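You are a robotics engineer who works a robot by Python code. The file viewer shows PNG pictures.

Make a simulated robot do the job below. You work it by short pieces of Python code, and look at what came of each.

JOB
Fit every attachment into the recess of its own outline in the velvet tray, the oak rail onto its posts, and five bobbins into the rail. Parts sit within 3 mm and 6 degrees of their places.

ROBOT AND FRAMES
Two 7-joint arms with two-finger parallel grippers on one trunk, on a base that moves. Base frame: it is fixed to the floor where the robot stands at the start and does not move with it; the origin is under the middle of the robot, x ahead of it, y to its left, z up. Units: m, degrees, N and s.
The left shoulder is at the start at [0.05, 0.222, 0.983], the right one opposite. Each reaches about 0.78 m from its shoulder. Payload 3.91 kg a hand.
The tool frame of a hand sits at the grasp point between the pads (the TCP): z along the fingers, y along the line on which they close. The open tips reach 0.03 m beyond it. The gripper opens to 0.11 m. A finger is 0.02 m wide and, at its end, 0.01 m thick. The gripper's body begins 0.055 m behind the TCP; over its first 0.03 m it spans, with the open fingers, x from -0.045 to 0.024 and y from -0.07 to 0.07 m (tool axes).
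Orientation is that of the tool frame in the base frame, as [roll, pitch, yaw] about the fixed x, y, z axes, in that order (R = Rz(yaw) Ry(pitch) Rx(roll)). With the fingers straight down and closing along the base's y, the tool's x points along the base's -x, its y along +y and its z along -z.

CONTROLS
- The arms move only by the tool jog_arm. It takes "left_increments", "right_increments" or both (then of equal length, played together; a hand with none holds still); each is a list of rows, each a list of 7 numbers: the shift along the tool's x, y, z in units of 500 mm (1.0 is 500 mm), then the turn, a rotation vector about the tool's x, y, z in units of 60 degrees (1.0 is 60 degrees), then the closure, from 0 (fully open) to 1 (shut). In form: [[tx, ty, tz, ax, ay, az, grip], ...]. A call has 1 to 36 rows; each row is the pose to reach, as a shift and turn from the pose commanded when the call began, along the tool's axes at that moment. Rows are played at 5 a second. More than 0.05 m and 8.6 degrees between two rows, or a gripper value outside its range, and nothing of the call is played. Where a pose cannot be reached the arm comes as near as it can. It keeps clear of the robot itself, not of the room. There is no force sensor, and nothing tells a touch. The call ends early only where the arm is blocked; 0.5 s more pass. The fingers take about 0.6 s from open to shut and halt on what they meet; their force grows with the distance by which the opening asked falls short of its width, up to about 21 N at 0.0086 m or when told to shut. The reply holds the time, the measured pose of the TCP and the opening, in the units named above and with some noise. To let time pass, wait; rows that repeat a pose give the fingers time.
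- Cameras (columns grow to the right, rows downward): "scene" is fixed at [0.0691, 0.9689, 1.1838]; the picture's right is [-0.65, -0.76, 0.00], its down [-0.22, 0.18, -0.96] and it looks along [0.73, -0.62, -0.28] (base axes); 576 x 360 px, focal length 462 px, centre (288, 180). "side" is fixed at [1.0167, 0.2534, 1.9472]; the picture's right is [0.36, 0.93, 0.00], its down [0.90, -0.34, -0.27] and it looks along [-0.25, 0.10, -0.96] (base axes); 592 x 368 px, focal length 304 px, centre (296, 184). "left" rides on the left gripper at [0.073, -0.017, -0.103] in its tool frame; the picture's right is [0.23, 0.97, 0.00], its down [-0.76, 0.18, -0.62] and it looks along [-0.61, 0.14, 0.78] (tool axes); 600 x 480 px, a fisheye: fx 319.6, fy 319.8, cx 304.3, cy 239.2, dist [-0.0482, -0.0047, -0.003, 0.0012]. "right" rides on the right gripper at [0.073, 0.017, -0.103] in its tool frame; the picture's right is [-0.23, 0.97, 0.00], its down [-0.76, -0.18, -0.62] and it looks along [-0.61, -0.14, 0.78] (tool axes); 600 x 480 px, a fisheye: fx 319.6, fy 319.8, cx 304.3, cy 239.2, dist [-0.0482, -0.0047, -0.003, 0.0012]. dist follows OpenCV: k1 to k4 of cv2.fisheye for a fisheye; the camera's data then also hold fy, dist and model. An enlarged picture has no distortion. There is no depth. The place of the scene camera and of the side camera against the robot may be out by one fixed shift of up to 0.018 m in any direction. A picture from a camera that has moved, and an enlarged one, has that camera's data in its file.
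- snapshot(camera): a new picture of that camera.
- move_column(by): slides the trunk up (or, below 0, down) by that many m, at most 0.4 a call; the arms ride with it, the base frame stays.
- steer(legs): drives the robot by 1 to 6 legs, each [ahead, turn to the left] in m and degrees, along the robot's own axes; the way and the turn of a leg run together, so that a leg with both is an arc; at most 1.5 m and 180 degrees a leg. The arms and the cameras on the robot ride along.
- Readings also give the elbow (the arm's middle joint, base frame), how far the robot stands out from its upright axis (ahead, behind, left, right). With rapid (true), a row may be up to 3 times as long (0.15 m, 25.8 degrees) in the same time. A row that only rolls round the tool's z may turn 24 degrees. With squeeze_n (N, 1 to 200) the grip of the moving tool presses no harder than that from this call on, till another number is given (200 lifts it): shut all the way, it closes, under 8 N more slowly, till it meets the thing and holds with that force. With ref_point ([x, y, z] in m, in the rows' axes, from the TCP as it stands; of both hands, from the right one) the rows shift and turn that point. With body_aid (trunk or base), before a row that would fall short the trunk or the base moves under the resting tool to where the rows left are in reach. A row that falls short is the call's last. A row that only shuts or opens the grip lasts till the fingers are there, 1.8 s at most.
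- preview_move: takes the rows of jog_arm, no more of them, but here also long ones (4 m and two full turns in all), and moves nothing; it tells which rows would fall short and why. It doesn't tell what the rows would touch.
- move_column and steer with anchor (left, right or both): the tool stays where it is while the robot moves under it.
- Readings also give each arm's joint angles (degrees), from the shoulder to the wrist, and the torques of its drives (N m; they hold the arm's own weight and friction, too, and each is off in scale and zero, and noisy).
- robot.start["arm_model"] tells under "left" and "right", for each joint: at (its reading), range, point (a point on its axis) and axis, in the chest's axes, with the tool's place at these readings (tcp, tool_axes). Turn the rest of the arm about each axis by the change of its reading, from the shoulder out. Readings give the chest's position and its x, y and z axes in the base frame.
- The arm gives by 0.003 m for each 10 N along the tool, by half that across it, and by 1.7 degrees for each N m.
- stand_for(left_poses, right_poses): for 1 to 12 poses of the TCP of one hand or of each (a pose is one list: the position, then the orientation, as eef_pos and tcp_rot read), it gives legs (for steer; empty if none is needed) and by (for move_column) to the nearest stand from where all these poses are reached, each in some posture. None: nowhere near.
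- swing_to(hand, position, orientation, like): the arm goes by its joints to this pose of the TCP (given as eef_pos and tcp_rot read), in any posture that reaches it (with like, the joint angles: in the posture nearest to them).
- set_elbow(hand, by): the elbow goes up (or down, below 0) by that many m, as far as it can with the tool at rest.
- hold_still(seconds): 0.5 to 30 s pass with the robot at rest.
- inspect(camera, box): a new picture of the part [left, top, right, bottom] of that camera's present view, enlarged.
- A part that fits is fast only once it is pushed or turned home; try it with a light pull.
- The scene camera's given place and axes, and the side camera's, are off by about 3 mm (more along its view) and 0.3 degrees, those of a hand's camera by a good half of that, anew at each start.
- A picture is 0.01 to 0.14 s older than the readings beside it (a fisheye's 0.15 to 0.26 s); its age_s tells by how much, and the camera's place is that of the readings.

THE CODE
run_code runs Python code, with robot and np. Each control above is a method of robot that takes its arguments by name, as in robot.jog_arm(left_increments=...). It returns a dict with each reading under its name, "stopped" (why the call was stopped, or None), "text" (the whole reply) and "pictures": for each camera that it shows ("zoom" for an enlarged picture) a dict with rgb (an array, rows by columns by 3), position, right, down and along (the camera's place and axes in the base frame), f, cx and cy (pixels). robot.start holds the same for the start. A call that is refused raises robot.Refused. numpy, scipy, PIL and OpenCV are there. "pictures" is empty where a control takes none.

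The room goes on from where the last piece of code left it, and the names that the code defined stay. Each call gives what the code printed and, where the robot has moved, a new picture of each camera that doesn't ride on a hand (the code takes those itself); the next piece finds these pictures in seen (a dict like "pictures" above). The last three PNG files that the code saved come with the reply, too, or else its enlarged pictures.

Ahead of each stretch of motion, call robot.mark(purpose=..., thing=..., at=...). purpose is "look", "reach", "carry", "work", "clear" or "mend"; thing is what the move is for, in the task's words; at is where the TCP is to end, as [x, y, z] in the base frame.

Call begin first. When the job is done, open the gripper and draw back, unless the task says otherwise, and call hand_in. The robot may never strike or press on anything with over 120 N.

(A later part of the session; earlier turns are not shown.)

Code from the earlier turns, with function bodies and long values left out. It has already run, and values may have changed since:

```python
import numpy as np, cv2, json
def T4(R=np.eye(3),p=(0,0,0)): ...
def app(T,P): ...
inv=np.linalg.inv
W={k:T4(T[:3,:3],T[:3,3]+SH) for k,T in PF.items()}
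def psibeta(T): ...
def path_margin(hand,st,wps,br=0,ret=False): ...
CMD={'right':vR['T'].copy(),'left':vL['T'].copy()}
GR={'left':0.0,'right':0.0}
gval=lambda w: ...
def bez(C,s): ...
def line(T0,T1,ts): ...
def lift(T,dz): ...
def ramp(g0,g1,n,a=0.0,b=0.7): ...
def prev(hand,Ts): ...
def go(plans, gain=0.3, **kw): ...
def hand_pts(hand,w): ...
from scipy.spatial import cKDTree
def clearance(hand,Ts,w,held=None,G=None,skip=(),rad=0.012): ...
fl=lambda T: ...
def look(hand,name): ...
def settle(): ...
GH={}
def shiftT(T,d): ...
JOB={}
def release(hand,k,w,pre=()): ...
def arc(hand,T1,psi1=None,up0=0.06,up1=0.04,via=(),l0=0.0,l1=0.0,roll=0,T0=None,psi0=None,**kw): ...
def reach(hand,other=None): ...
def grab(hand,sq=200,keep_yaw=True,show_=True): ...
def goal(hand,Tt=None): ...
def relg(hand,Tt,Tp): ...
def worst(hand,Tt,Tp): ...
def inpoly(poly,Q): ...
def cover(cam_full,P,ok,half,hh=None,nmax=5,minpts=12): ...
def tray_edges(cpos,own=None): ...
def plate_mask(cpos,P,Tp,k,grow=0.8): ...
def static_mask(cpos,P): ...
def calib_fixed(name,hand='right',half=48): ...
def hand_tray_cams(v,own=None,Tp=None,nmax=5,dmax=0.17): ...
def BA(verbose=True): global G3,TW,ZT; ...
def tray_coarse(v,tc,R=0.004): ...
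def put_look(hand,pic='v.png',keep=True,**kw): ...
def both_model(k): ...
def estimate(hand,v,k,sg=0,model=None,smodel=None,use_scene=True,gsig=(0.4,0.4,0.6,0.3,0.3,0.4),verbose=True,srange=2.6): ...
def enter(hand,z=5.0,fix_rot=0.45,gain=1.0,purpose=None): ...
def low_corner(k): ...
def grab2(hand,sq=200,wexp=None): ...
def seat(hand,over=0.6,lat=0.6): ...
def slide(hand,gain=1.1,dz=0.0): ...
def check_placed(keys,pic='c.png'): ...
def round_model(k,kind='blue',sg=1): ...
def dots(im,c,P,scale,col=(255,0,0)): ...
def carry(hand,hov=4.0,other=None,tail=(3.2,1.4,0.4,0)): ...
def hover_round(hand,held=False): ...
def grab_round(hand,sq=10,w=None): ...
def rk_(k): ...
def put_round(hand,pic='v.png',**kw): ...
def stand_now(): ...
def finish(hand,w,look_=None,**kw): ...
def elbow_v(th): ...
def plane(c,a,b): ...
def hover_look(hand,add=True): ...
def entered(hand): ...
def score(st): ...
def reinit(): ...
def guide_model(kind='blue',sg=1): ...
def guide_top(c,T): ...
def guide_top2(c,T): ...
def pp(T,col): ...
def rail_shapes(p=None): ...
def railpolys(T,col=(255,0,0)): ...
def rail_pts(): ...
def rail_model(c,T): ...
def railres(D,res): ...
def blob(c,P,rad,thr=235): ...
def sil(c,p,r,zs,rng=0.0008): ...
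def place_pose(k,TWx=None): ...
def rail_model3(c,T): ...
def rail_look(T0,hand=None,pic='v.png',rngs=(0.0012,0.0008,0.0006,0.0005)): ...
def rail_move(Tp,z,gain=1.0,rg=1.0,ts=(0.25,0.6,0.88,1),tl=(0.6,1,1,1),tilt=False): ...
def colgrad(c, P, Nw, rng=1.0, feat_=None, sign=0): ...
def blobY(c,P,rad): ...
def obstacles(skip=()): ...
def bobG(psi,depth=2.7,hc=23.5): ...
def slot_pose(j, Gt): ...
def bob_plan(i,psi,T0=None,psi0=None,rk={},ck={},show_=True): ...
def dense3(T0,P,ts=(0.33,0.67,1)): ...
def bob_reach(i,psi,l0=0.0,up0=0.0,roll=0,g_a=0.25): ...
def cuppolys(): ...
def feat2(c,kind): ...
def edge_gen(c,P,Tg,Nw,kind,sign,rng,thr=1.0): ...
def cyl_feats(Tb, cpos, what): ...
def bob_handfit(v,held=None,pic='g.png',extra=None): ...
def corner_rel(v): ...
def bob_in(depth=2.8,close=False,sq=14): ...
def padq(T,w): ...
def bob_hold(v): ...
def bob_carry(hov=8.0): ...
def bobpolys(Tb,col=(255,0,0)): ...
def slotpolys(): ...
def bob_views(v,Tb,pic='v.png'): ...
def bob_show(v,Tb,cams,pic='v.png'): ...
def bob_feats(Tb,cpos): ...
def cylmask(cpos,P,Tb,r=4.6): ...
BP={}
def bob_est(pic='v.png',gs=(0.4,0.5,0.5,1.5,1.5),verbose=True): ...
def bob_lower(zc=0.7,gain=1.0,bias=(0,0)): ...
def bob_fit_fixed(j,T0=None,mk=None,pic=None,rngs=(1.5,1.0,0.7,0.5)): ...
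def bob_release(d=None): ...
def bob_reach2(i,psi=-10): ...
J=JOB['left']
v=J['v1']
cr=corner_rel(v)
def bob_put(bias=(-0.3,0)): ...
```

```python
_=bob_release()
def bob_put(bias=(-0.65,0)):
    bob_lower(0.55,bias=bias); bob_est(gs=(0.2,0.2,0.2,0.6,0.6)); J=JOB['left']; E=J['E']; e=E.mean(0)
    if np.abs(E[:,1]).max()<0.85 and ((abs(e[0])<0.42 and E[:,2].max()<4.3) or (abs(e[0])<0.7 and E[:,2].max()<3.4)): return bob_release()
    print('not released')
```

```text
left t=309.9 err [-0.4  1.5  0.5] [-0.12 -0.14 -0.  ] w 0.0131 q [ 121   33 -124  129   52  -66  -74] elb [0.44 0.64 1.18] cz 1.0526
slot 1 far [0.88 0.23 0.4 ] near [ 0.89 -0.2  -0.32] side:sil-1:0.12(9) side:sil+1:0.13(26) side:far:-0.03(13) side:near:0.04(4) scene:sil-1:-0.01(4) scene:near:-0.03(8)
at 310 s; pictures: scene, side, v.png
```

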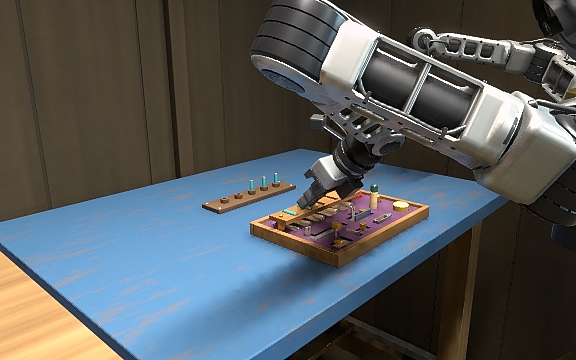

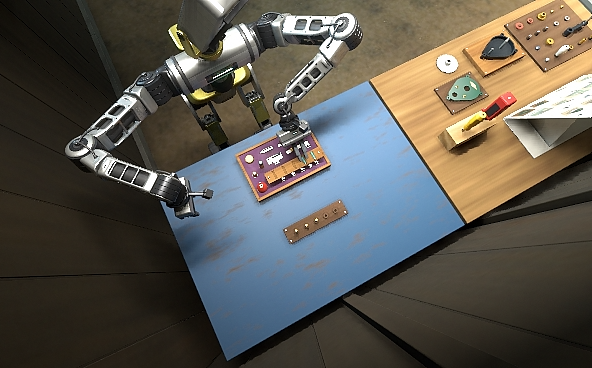

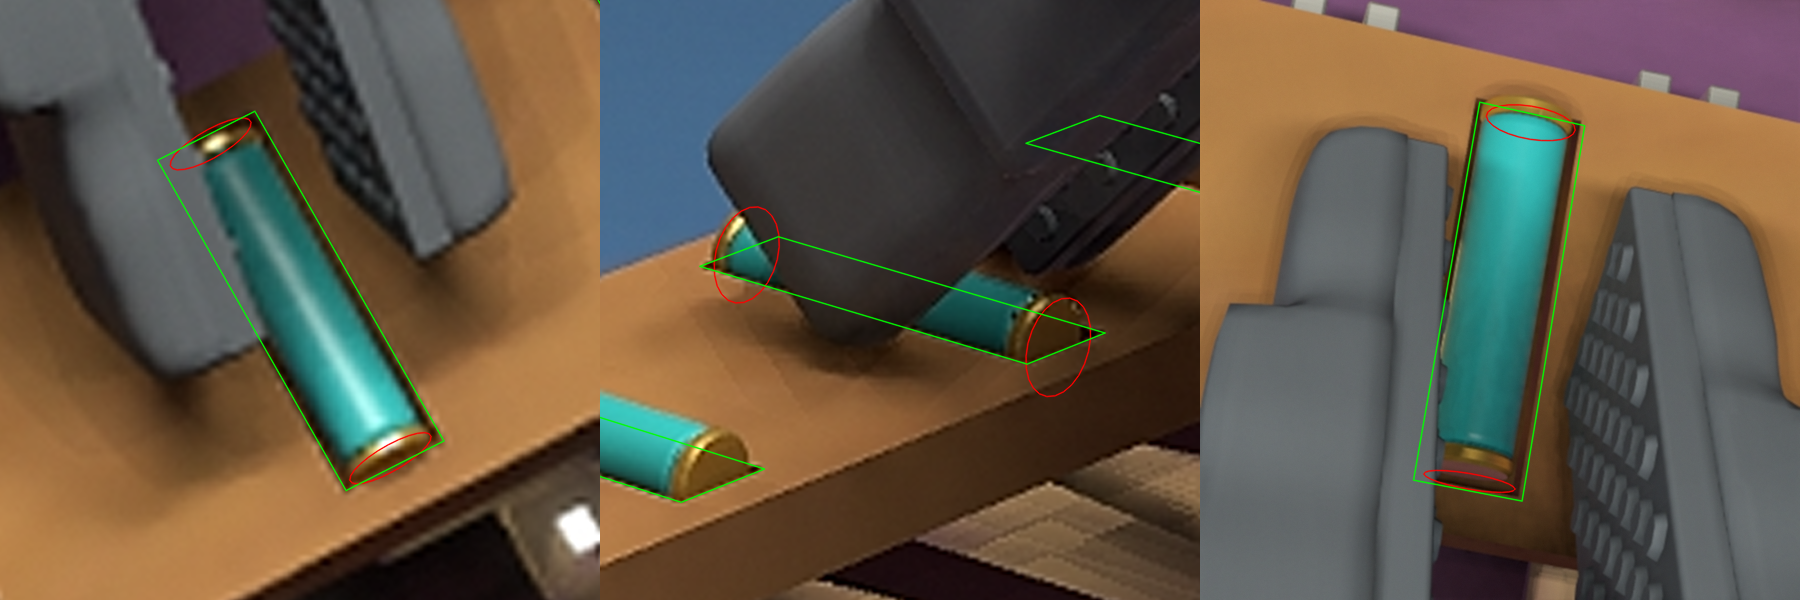

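```python
def bob_next(i,psi=-10):
    bob_reach2(i,psi); J=JOB['left']; cr=corner_rel(J['v']); assert np.linalg.norm(cr-[-7.2,0,33.4])<2.5
    BP['bob%d'%(i-1)]=bob_fit_fixed(i-1,pic='c.png')[0]
    bob_in(depth=2.9,close=True); v=J['v1']; cr=corner_rel(v)
    assert 2.0<cr[0]<3.9 and abs(cr[1])<0.9 and abs(v['w']-0.0069)<0.0006
    bob_hold(v)
bob_next(2)
```

```text
27 [9, 27, 38, 42, 44, 49, 58, 65, 63, 58, 57, 54, 47, 45, 49, 54, 43, 33, 29, 23, 22, 20, 20, 21, 5, 2, 2] every row is in reach
  left t=316.2 err [-0.  -0.  -0.4] [-0.14  0.02 -0.04] w 0.0213 q [ 88  20 -91  74  59 -52  44] elb [0.51 0.59 1.04] cz 1.0552
 vs reading [-0.27 -0.51  0.05] [ 0.02 -0.01 -0.02] 0foot:0.00/0.02 0cup:0.03/0.03 1foot:0.03/0.03 1cup:0.03/0.03 2foot:-0.01/0.03 2cup:-0.02/0.06 2sil:0.29/0.29 2top:-0.00/0.00 3foot:-0.00/0.02 3cup:0.03/0.07 3sil:0.11/0.11 3top:0.00/0.00 4foot:-0.00/0.01 4cup:0.03/0.03 4sil:0.18/0.18 4top:-0.01/0.01
corner [-7.12 -0.52 33.14] [-10.01  44.95] w 0.0213
slot 1 far [ 0.04  0.08 -0.03] near [0.05 0.57 0.18] scene:sil-1:-0.02(26) scene:far:0.00(8) scene:near:0.02(9)
move [ 9.95 -1.23 -9.64]
  left t=318.5 err [ 0.7 -0.6 -0.2] [-0.14  0.02 -0.14] w 0.007 q [ 87  18 -91  70  60 -50  42] elb [0.52 0.58 1.04] cz 1.0552
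 vs reading [-0.18 -0.17 -0.62] [-0.03  0.01 -0.02] 0foot:-0.00/0.02 0cup:0.04/0.04 1foot:0.04/0.04 1cup:0.03/0.04 2foot:-0.22/0.22 2cup:0.06/0.06 3foot:-0.00/0.01 3cup:0.04/0.06 3sil:0.12/0.12 3top:0.03/0.03 4foot:0.01/0.01 4cup:0.04/0.04 4sil:0.14/0.14 4top:-0.03/0.03
corner [ 3.64  0.13 23.05] [-10.08  45.01] w 0.007
at 319 s; pictures: scene, side, c.png, g.png
```

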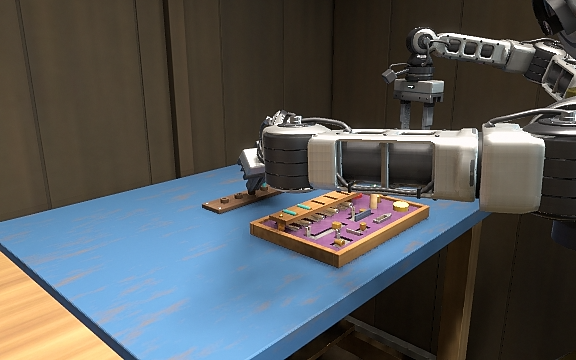

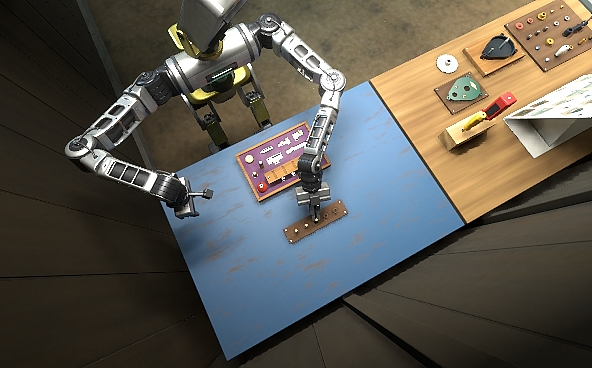

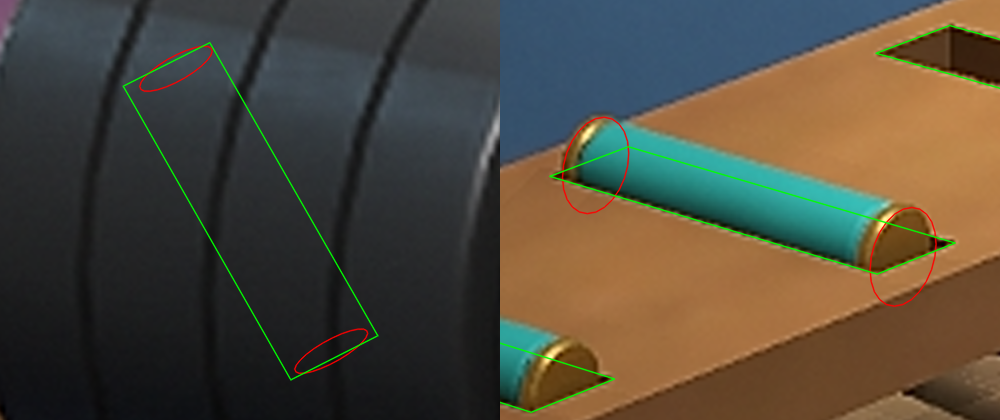

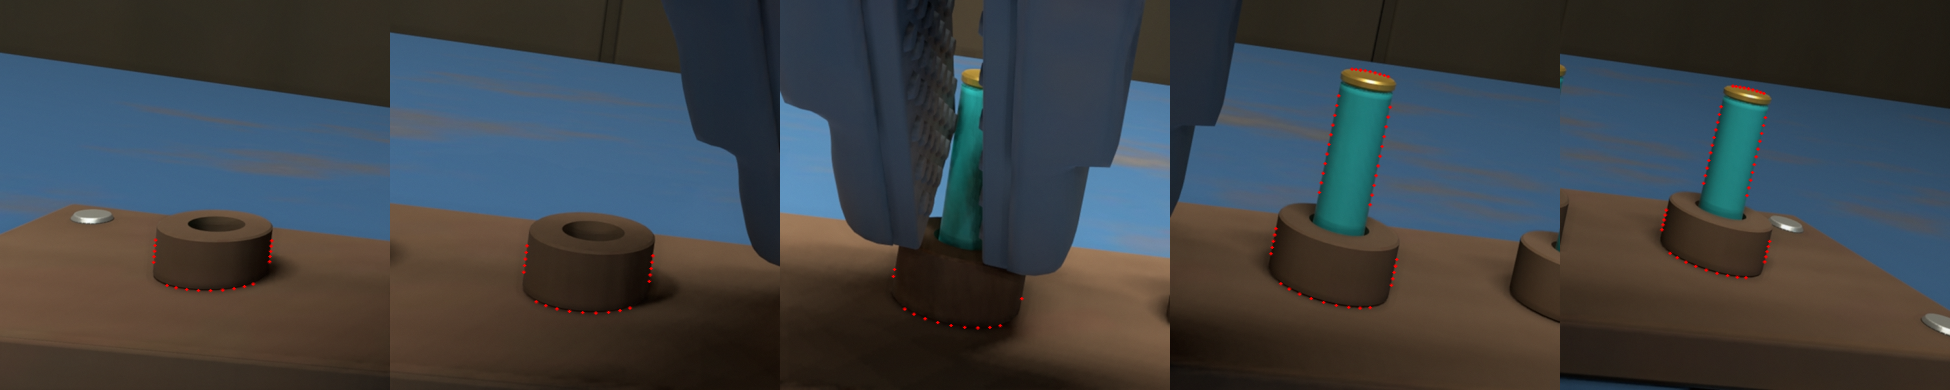

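```python
bob_carry(hov=8.5); bob_est()
```

```text
30 [18, 25, 38, 46, 53, 51, 54, 57, 66, 66, 59, 62, 65, 66, 64, 70, 69, 63, 48, 47, 45, 42, 38, 31, 19, 9, 7, 5, 4, 3] every row is in reach
  left t=325.2 err [-1.1 -0.1 -0.1] [-0.14 -0.03  0.16] w 0.007 q [ 121   24 -121  126   56  -68  -70] elb [0.46 0.6  1.19] cz 1.0534
 vs reading [ 0.17  0.   -0.44] [ 0.01 -0.01  0.04] slip [ 0.14 -0.35  0.27 -0.67 -1.05] 
  rail:-0.00(161/161) rail:0.01(72/73) side:sil-1:0.45(7/7) side:sil+1:0.08(8/8) side:far:-0.26(13/13) scene:sil+1:0.03(6/6) scene:far:0.19(8/8) scene:near:-0.00(6/6) hand:sil-1:0.10(4/4) hand:far:0.05(13/13)
 far end [-0.36  0.79  7.62] near end [-0.35  0.49  8.25] corner [-7.14  0.44  4.07] w 0.007
at 326 s; pictures: scene, side, v.png
```

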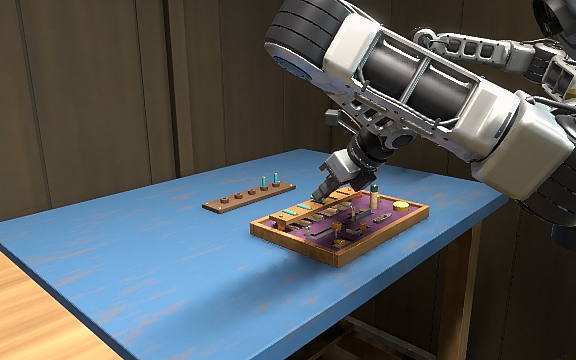

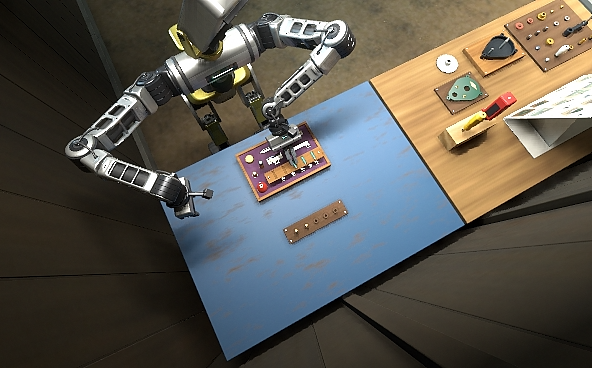

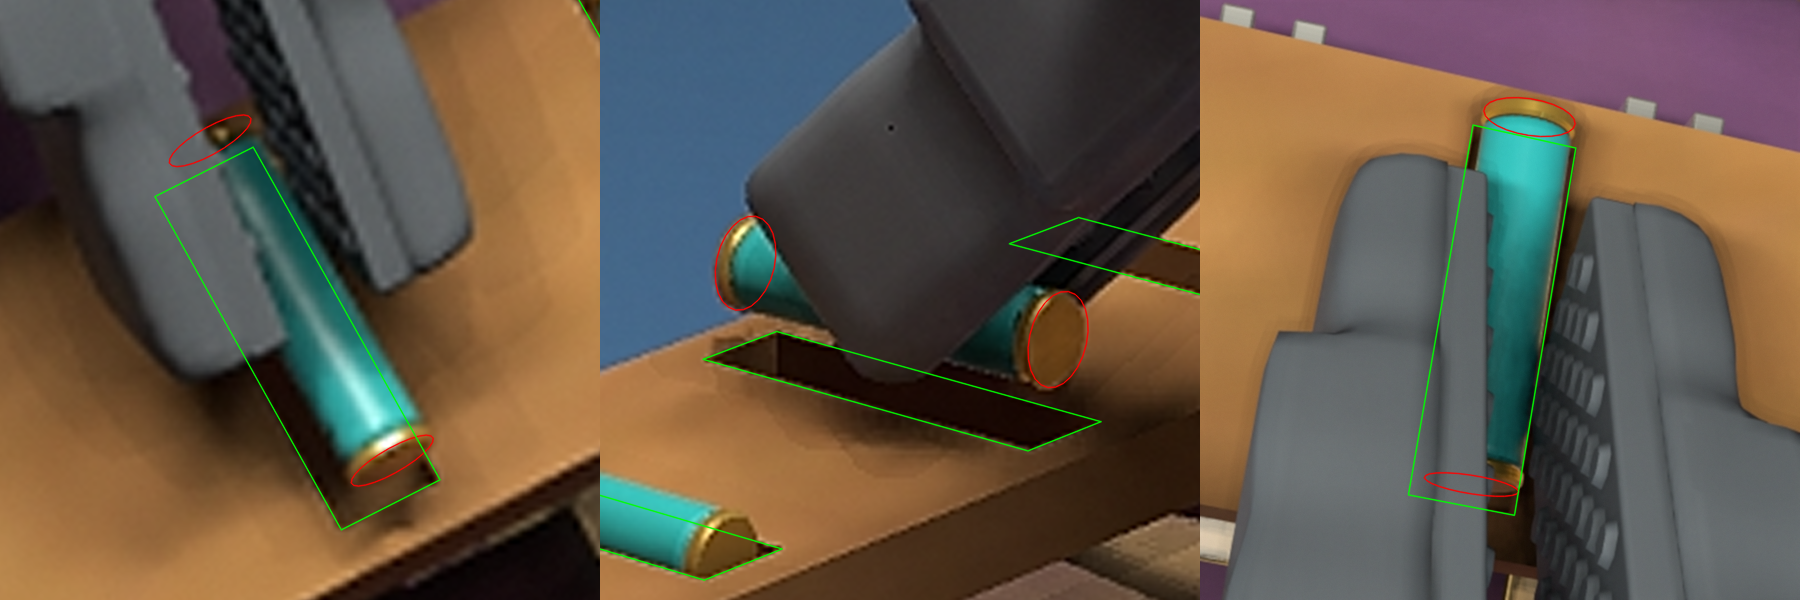

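```python
def bob_put(bias=(-0.6,0),zc=0.3):
    bob_lower(zc,bias=bias); bob_est(gs=(0.2,0.2,0.2,0.6,0.6)); J=JOB['left']; E=J['E']; e=E.mean(0)
    if np.abs(E[:,1]).max()<0.85 and ((abs(e[0])<0.42 and E[:,2].max()<4.7) or (abs(e[0])<0.7 and E[:,2].max()<3.4)): return bob_release()
    print('not released')
_=bob_put((-0.5,0))
```

```text
move [-0.14 -0.64 -3.77]
  left t=326.6 err [-0.8  0.   1.6] [-0.14 -0.03  0.16] w 0.007 q [ 121   24 -121  126   55  -68  -70] elb [0.47 0.6  1.19] cz 1.0534
 vs reading [-0.5   0.22 -0.58] [-0.02 -0.01  0.05] slip [ 0.03 -0.04  0.02 -0.05  0.04] 
  rail:-0.00(149/149) rail:0.01(73/73) side:sil-1:0.50(7/7) side:sil+1:0.03(7/7) side:far:-0.34(13/13) scene:sil+1:0.03(4/5) scene:far:0.18(7/7) scene:near:-0.02(6/6) hand:sil-1:0.04(4/4) hand:far:0.01(13/13)
 far end [-0.77  0.49  4.78] near end [-0.76  0.16  5.41] corner [-7.53  0.11  1.28] w 0.007
not released
at 327 s; pictures: scene, side, v.png
```

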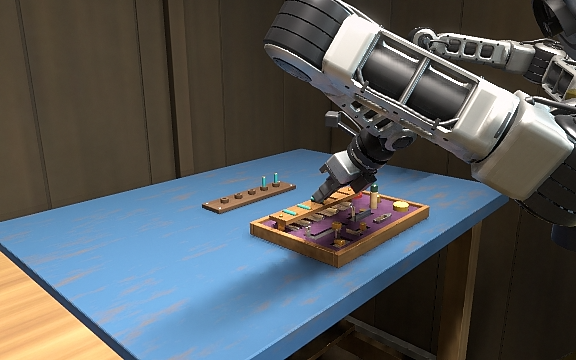

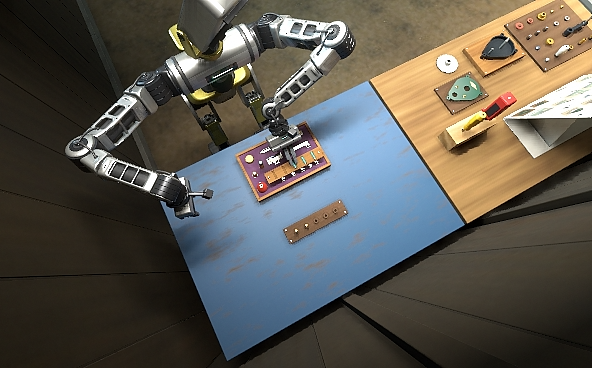

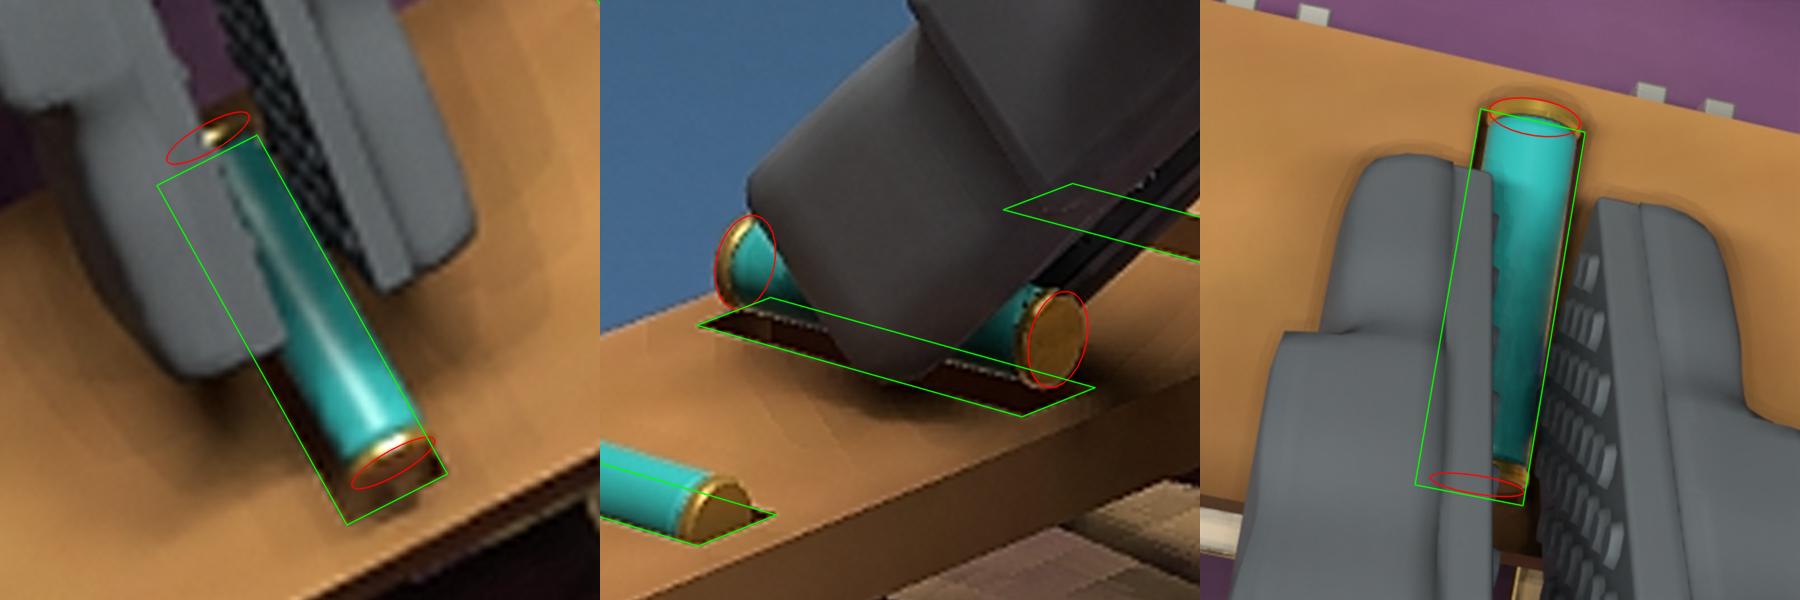

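```python
def bob_trim(g=0.7,zc=0.35):
    J=JOB['left']; GH[J['k']]=inv(J['Tb'])@J['vp']['T']; e=J['E'].mean(0); d=np.array([-g*e[0],-0.6*e[1],min(0,zc-J['cor'][2])]); print('trim',d.round(2))
    go({'left':(line(CMD['left'],shiftT(CMD['left'],d),(0.7,1)),[1.0]*2)}); settle(); bob_est(gs=(0.2,0.2,0.2,0.6,0.6)); E=J['E']; e=E.mean(0)
    if np.abs(E[:,1]).max()<0.85 and ((abs(e[0])<0.45 and E[:,2].max()<4.9) or (abs(e[0])<0.7 and E[:,2].max()<3.4)): return bob_release()
    print('not released')
_=bob_trim()
```

```text
trim [ 0.53 -0.19 -0.93]
  left t=327.6 err [-0.2  1.4  1.8] [-0.07 -0.02  0.03] w 0.007 q [ 121   24 -121  126   55  -68  -70] elb [0.47 0.6  1.18] cz 1.0534
 vs reading [-0.24 -0.32 -1.03] [-0.03 -0.02  0.  ] slip [ 0.04  0.   -0.04  0.31 -0.03] 
  rail:-0.00(159/159) rail:-0.01(72/73) side:sil-1:0.44(7/7) side:sil+1:0.05(7/7) side:far:-0.37(13/13) scene:sil+1:0.04(5/5) scene:far:0.14(7/7) scene:near:0.05(6/6) hand:sil-1:0.02(4/4) hand:far:0.02(13/13)
 far end [0.53 0.44 3.77] near end [0.53 0.27 4.4 ] corner [-6.28  0.05  0.32] w 0.007
not released
at 328 s; pictures: scene, side, v.png
```

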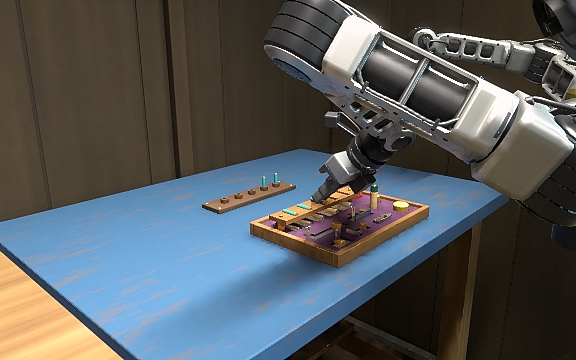

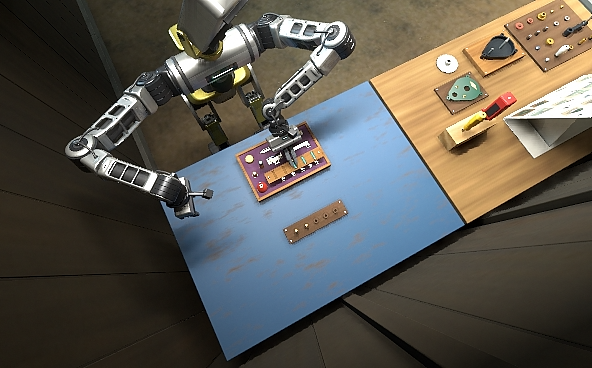

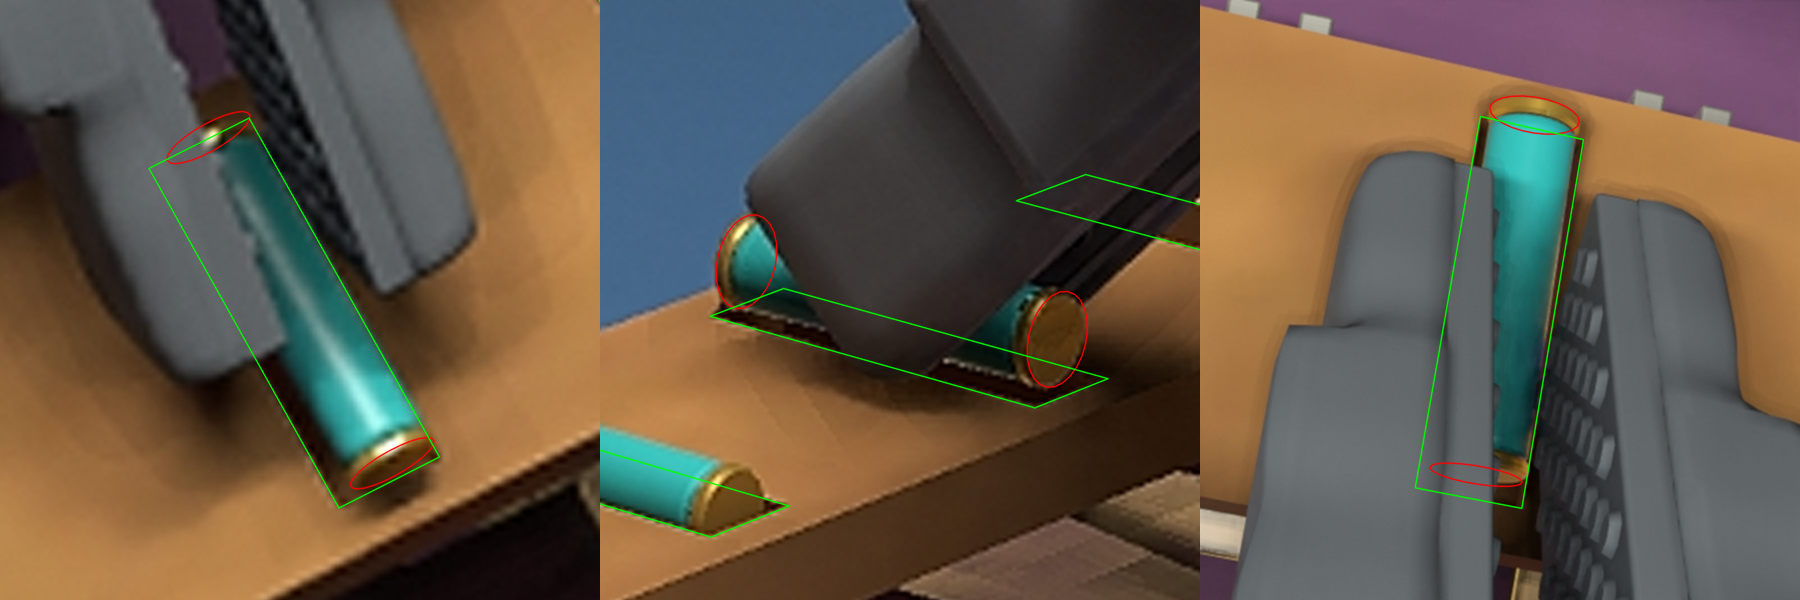

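```python
_=bob_release((-0.35,-0.1,-0.1))
```

```text
left t=329.0 err [0.1 1.7 2.1] [-0.07 -0.02  0.13] w 0.013 q [ 121   24 -121  126   55  -68  -70] elb [0.47 0.6  1.18] cz 1.0534
slot 2 far [0.99 0.55 0.12] near [ 1.   -0.37 -0.27] side:sil-1:0.28(9) side:sil+1:0.06(26) side:far:-0.02(13) side:near:0.09(6) scene:sil-1:-0.04(4) scene:far:0.53(3) scene:near:-0.01(8)
at 330 s; pictures: scene, side, v.png
```

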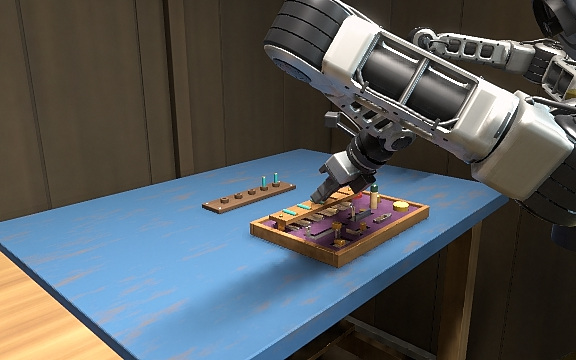

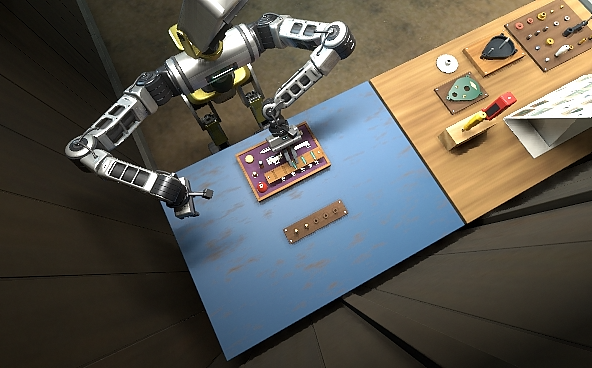

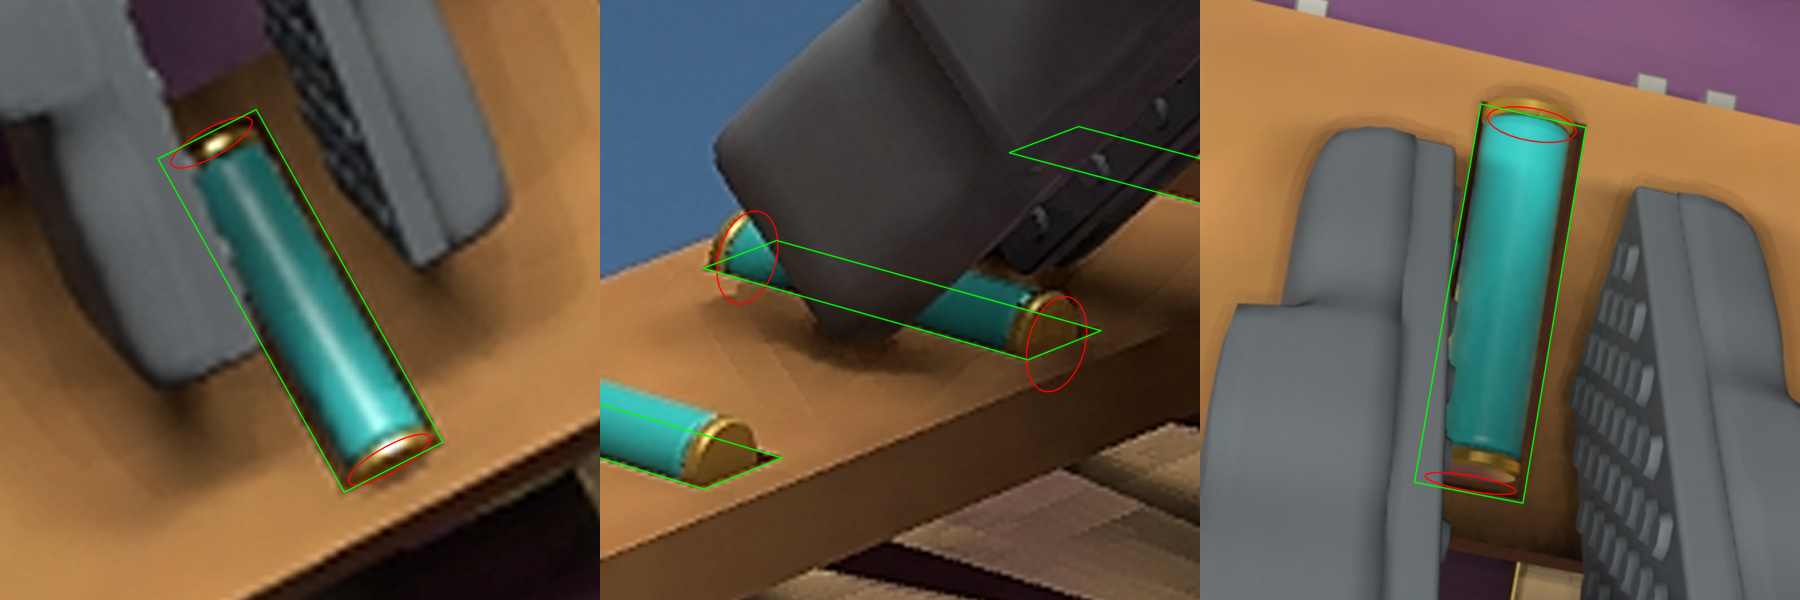

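```python
def bob_next(i,psi=-10,depth=2.65):
    bob_reach2(i,psi); J=JOB['left']; cr=corner_rel(J['v']); assert np.linalg.norm(cr-[-7.2,0,33.4])<2.5
    BP['bob%d'%(i-1)]=bob_fit_fixed(i-1,pic='c.png')[0]
    bob_in(depth=depth,close=True); v=J['v1']; cr=corner_rel(v)
    assert 1.9<cr[0]<3.9 and abs(cr[1])<0.9 and abs(v['w']-0.0069)<0.0006
    bob_hold(v)
bob_next(3)
```

```text
27 [8, 27, 38, 41, 44, 48, 57, 65, 63, 57, 56, 53, 47, 45, 49, 53, 42, 33, 29, 23, 22, 20, 20, 21, 5, 2, 2] every row is in reach
  left t=335.1 err [-1.1  1.  -0.4] [-0.02 -0.1  -0.2 ] w 0.0217 q [ 87  14 -89  70  57 -54  46] elb [0.52 0.56 1.03] cz 1.0486
 vs reading [ 0.45 -0.2  -0.32] [ 0.04 -0.03 -0.04] 0foot:-0.02/0.02 0cup:0.05/0.05 1foot:0.02/0.02 1cup:0.04/0.04 2foot:0.06/0.06 2cup:0.04/0.08 3foot:0.00/0.03 3cup:0.04/0.07 3sil:0.13/0.13 3top:-0.00/0.01 4foot:0.01/0.01 4cup:0.04/0.06 4sil:0.12/0.12 4top:0.05/0.05
corner [-7.61  0.09 32.86] [-10.14  45.13] w 0.0217
slot 2 far [-0.17  0.93  0.24] near [-0.17  0.96  0.41] side:near:0.17(4) scene:sil-1:-0.01(26) scene:far:-0.01(9) scene:near:0.01(9)
move [10.08 -1.87 -9.36]
  left t=337.5 err [ 0.1  0.1 -0.8] [-0.02 -0.1  -0.3 ] w 0.0071 q [ 86  12 -89  66  57 -53  44] elb [0.52 0.55 1.03] cz 1.0486
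 vs reading [-0.49  0.26 -0.06] [ 0.03 -0.01 -0.04] 0foot:0.00/0.04 0cup:0.05/0.05 1foot:0.02/0.02 1cup:0.07/0.07 2foot:0.05/0.05 2cup:0.04/0.09 3foot:-0.17/0.17 3cup:-0.04/0.06 4foot:0.01/0.01 4cup:0.03/0.03 4sil:0.12/0.12 4top:-0.01/0.01
corner [ 2.63  0.87 23.51] [-10.24  45.07] w 0.0067
at 338 s; pictures: scene, side, c.png, g.png
```

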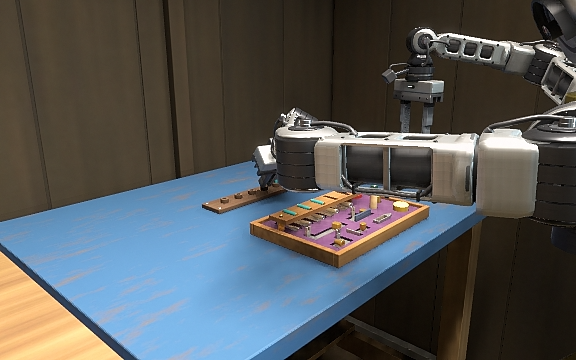

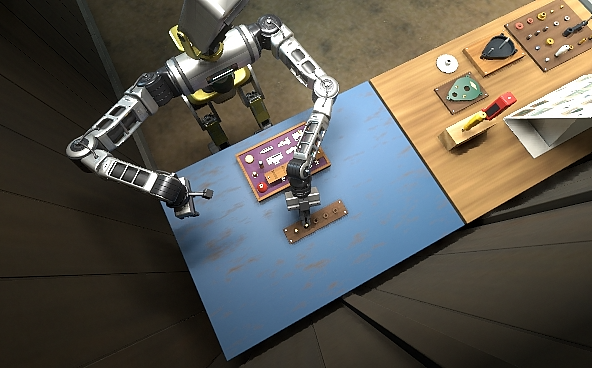

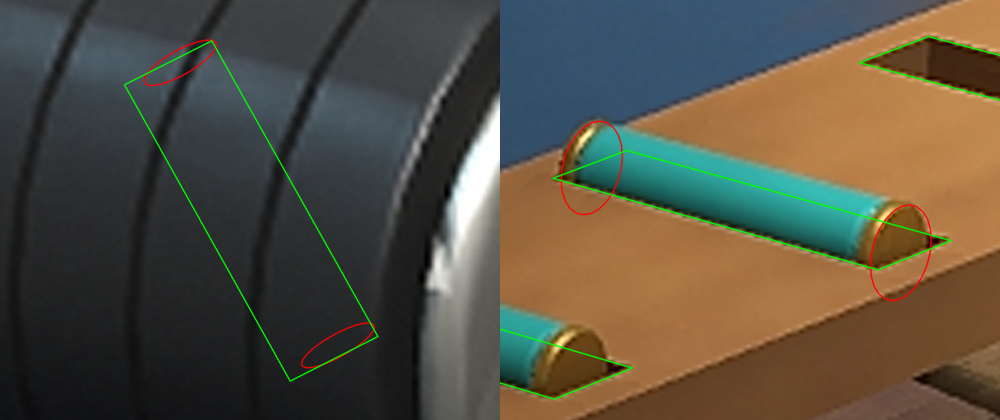

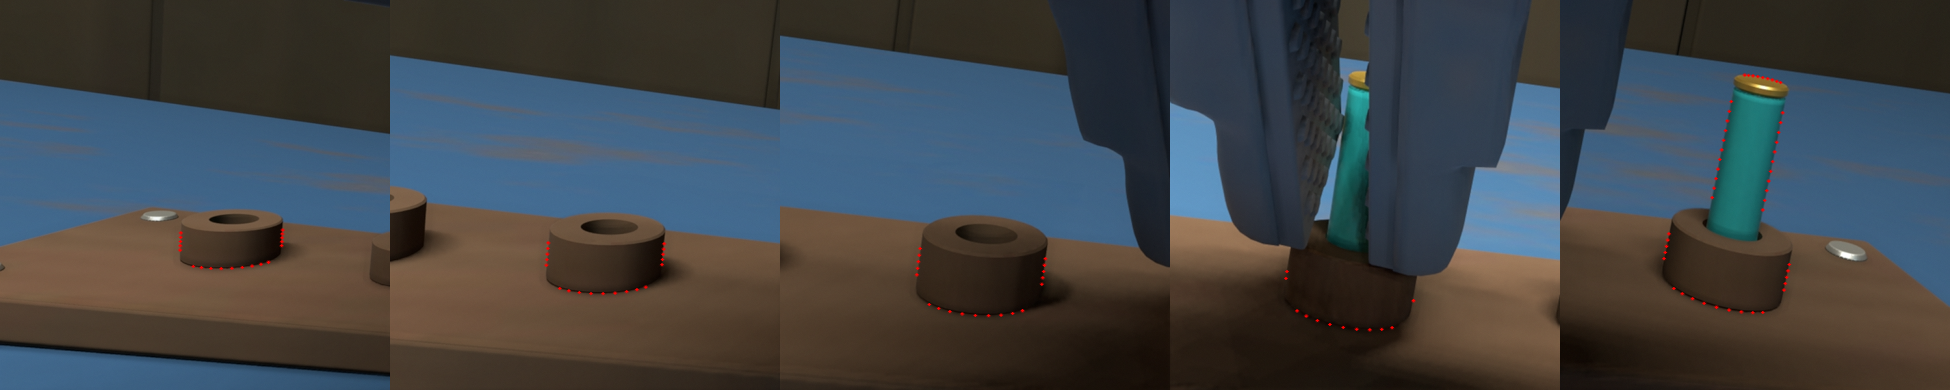

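```python
bob_carry(hov=8.0); bob_est()
```

```text
30 [18, 25, 38, 46, 53, 51, 55, 58, 67, 66, 60, 62, 66, 66, 65, 70, 70, 63, 49, 47, 45, 42, 38, 32, 20, 10, 7, 5, 4, 4] every row is in reach
  left t=344.2 err [-0.3 -0.2 -1.1] [-0.04  0.32  0.05] w 0.0067 q [ 120   17 -117  122   60  -70  -69] elb [0.48 0.57 1.18] cz 1.0478
 vs reading [ 0.15  0.1  -0.45] [0.02 0.01 0.  ] slip [ 0.09 -0.19 -0.69  0.15  0.12] 
  rail:0.01(134/134) rail:0.02(74/74) side:sil-1:0.39(9/9) side:sil+1:0.08(9/9) side:far:-0.59(13/13) scene:sil+1:0.01(8/9) scene:far:0.08(11/11) scene:near:0.01(7/7) hand:sil-1:0.05(4/4) hand:far:-0.02(13/13)
 far end [0.37 0.8  7.14] near end [0.37 0.82 7.22] corner [-7.84  0.59  4.66] w 0.0067
at 345 s; pictures: scene, side, v.png
```

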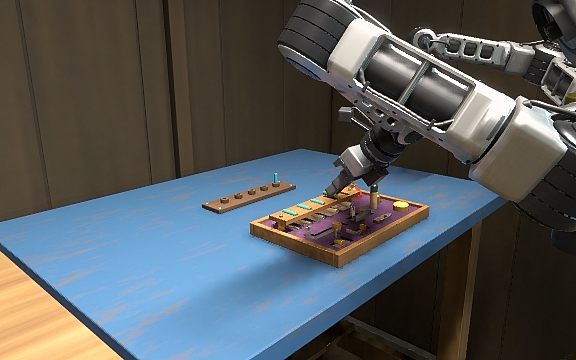

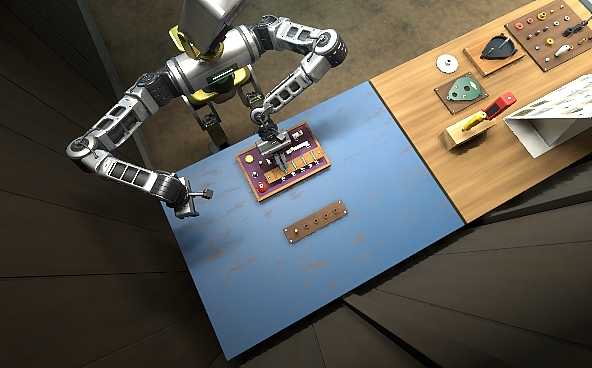

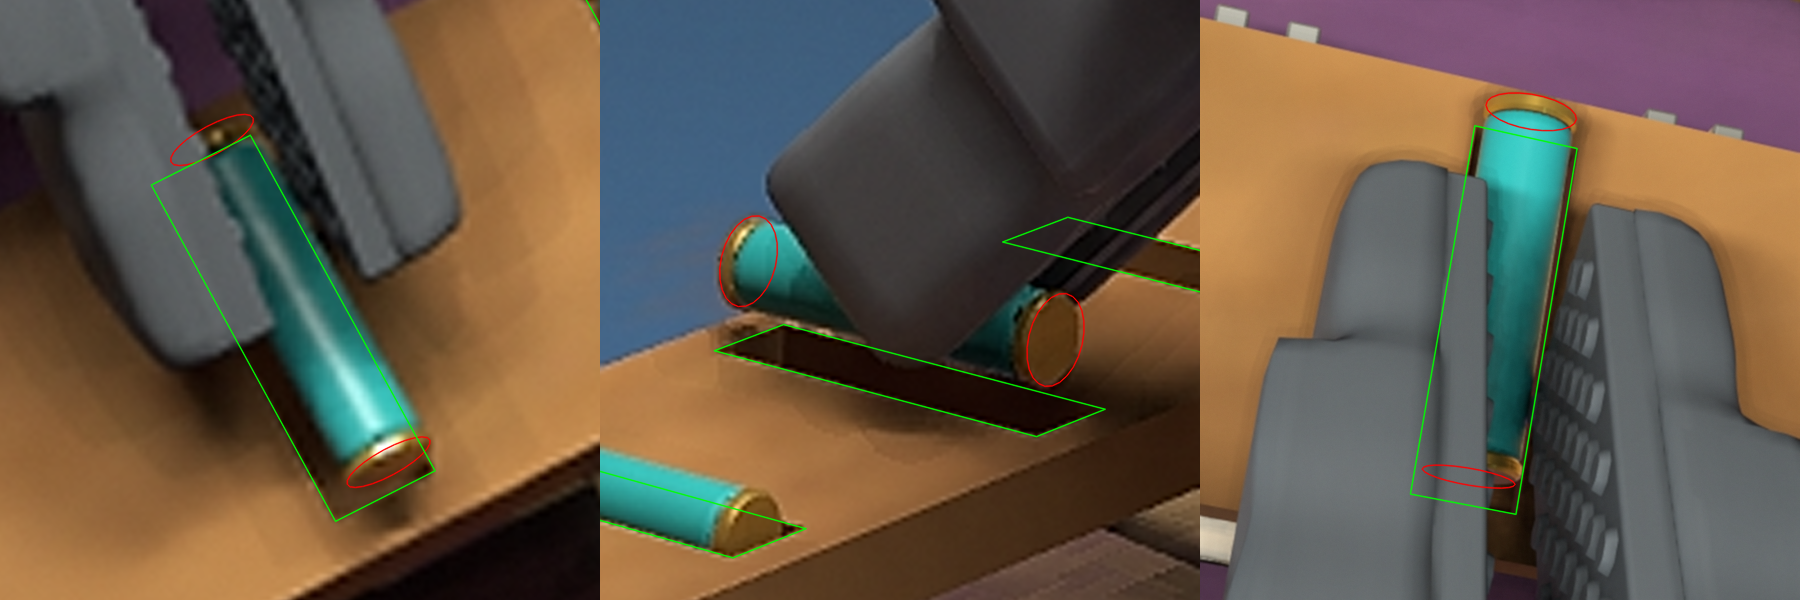

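```python
_=bob_put((-0.2,0),zc=0.3)
```

```text
move [-0.57 -0.81 -4.36]
  left t=345.6 err [-1.3  1.8 -0.3] [-0.04  0.32  0.05] w 0.0067 q [ 120   17 -118  122   59  -70  -69] elb [0.49 0.57 1.18] cz 1.0478
 vs reading [ 0.42 -1.47 -0.57] [-0.   -0.   -0.04] slip [ 0.14 -0.12 -0.05 -0.34 -0.05] 
  rail:0.02(142/145) rail:0.03(74/74) side:sil-1:0.41(9/9) side:sil+1:0.02(9/9) side:far:-0.29(13/13) scene:far:0.10(9/9) scene:near:-0.02(6/6) hand:sil-1:0.02(5/5) hand:far:-0.03(13/13)
 far end [-0.16  0.28  1.92] near end [-0.16  0.12  2.08] corner [-8.42 -0.03 -0.38] w 0.0067
  left t=346.7 err [-1.3  1.6 -0.2] [-0.04  0.32  0.05] w 0.0129 q [ 120   17 -118  122   59  -70  -69] elb [0.48 0.57 1.18] cz 1.0478
slot 3 far [ 0.02  0.32 -0.59] near [ 0.02 -0.13 -0.37] side:sil-1:0.36(6) side:sil+1:0.05(26) side:far:0.06(13) side:near:0.15(8) scene:far:0.13(3) scene:near:0.02(8)
at 347 s; pictures: scene, side, v.png
```

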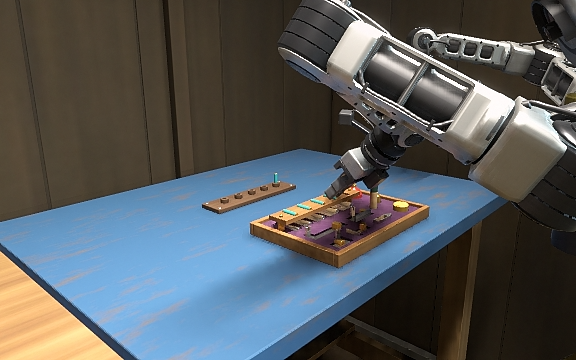

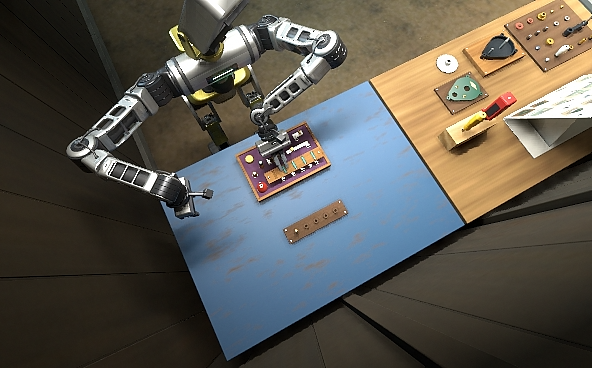

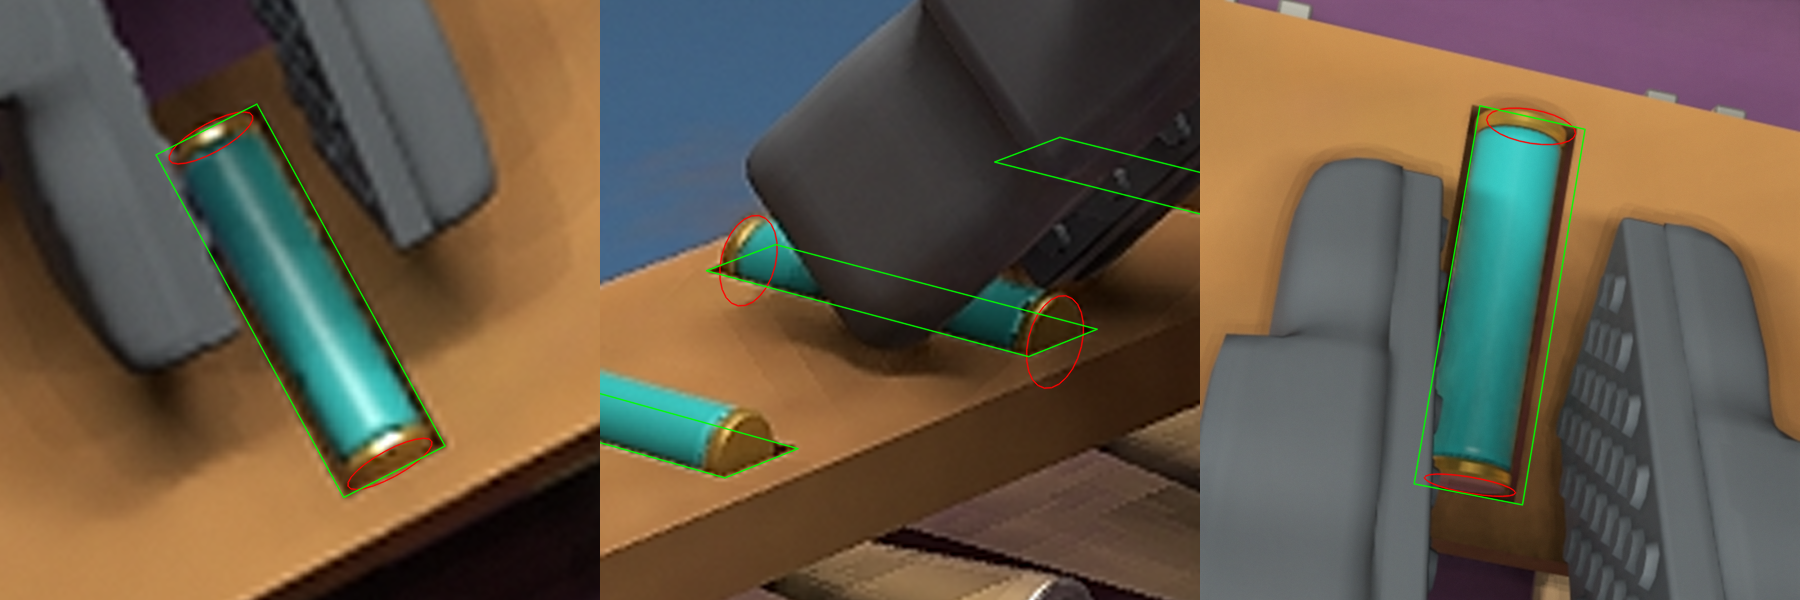

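```python
SP=np.array([app(W['oil'],[0,0,z/1000])[0] for z in range(20,78,3)]); NC=np.array([app(W['case'],[0,0,z/1000])[0] for z in range(30,56,3)])
def spd(P,w=0.02):
    hp=hand_pts('left',w); return [int(cKDTree(SP).query(app(T,hp))[0].min()*1000) for T in P],min(int(cKDTree(NC).query(app(T,hp))[0].min()*1000)-8 for T in P)
Jold=JOB['left']
for psi in (-10,-18):
    J=bob_plan(4,psi); H=J['H']; H2=H@T4(p=[0,0,-0.010]); back=H2[:3,3]-0.05*H[:3,2]+[0,0,0.025]
    P=arc('left',H2,psi,l0=0.02,up0=0.075,via=[back],up1=0.004,l1=0,roll=180,dec=2.0)+line(H2,H,(0.55,0.9,1))+[J['A']]
    print(psi,'reach',spd(P)); P2=arc('left',lift(J['B'],0.014),-173,roll=-180,T0=J['A'],psi0=psi,**J['ck'])+[lift(J['B'],0.003)]; print('  carry',spd(P2,0.008))
    print('  margins',path_margin('left',stand_now(),P[::2]+P2[::2],1))
JOB['left']=Jold
```

```text
-10 reach ([78, 80, 75, 72, 72, 74, 80, 82, 76, 68, 57, 44, 30, 24, 30, 38, 42, 44, 43, 41, 43, 48, 53, 53, 53, 53, 53, 53], 35)
  carry ([53, 60, 64, 58, 53, 49, 48, 43, 36, 30, 29, 38, 50, 59, 62, 60, 55, 48, 43, 41, 44, 48, 47, 47, 47, 47], 12)
  margins 13.729086722615847
-18 reach ([78, 80, 75, 73, 73, 77, 83, 84, 78, 71, 61, 48, 37, 33, 39, 47, 53, 56, 56, 55, 56, 58, 59, 60, 60, 60, 59], 35)
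  carry ([67, 71, 67, 63, 60, 57, 52, 44, 35, 31, 38, 49, 59, 64, 62, 57, 49, 43, 41, 43, 47, 47, 47, 47, 47], 12)
  margins 16.0338575185269
at 347 s; pictures: none, as the robot has not moved
```

```python
bob_next(4,psi=-18)
```

```text
26 [9, 28, 39, 42, 45, 59, 61, 65, 59, 57, 56, 51, 48, 51, 55, 52, 49, 40, 36, 28, 20, 17, 16, 5, 2, 2] every row is in reach
  left t=352.6 err [-0.7  0.9  1.8] [ 0.07 -0.02 -0.13] w 0.0219 q [ 86  10 -87  65  62 -52  35] elb [0.53 0.54 1.03] cz 1.0479
 vs reading [-1.01 -0.63 -0.88] [ 0.02  0.01 -0.  ] 1foot:-0.02/0.04 1cup:0.03/0.03 2foot:0.01/0.01 2cup:0.07/0.07 3foot:0.05/0.05 3cup:-0.01/0.02 4foot:0.00/0.06 4cup:0.01/0.01 4sil:0.20/0.20 4top:0.02/0.02
corner [-8.23  0.13 34.18] [-18.04  45.02] w 0.0219
slot 3 far [ 0.29 -0.75 -0.36] near [ 0.29 -0.64 -0.24] side:near:0.07(5) scene:sil-1:-0.03(26) scene:far:0.01(8) scene:near:-0.02(8)
move [ 10.3   -3.49 -10.68]
  left t=355.4 err [ 0.   0.4 -0.8] [ 0.13 -0.04 -0.06] w 0.0067 q [ 85   8 -87  60  62 -50  32] elb [0.53 0.53 1.02] cz 1.0479
 vs reading [-0.16  0.17  0.05] [ 0.03 -0.03 -0.06] 1foot:-0.00/0.03 1cup:0.03/0.03 2foot:0.02/0.02 2cup:0.12/0.12 3foot:0.06/0.06 3cup:0.00/0.01 4foot:-0.18/0.18 4cup:-0.10/0.10
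corner [ 3.59  0.29 22.63] [-18.08  45.02] w 0.0066
at 356 s; pictures: scene, side, c.png, g.png
```

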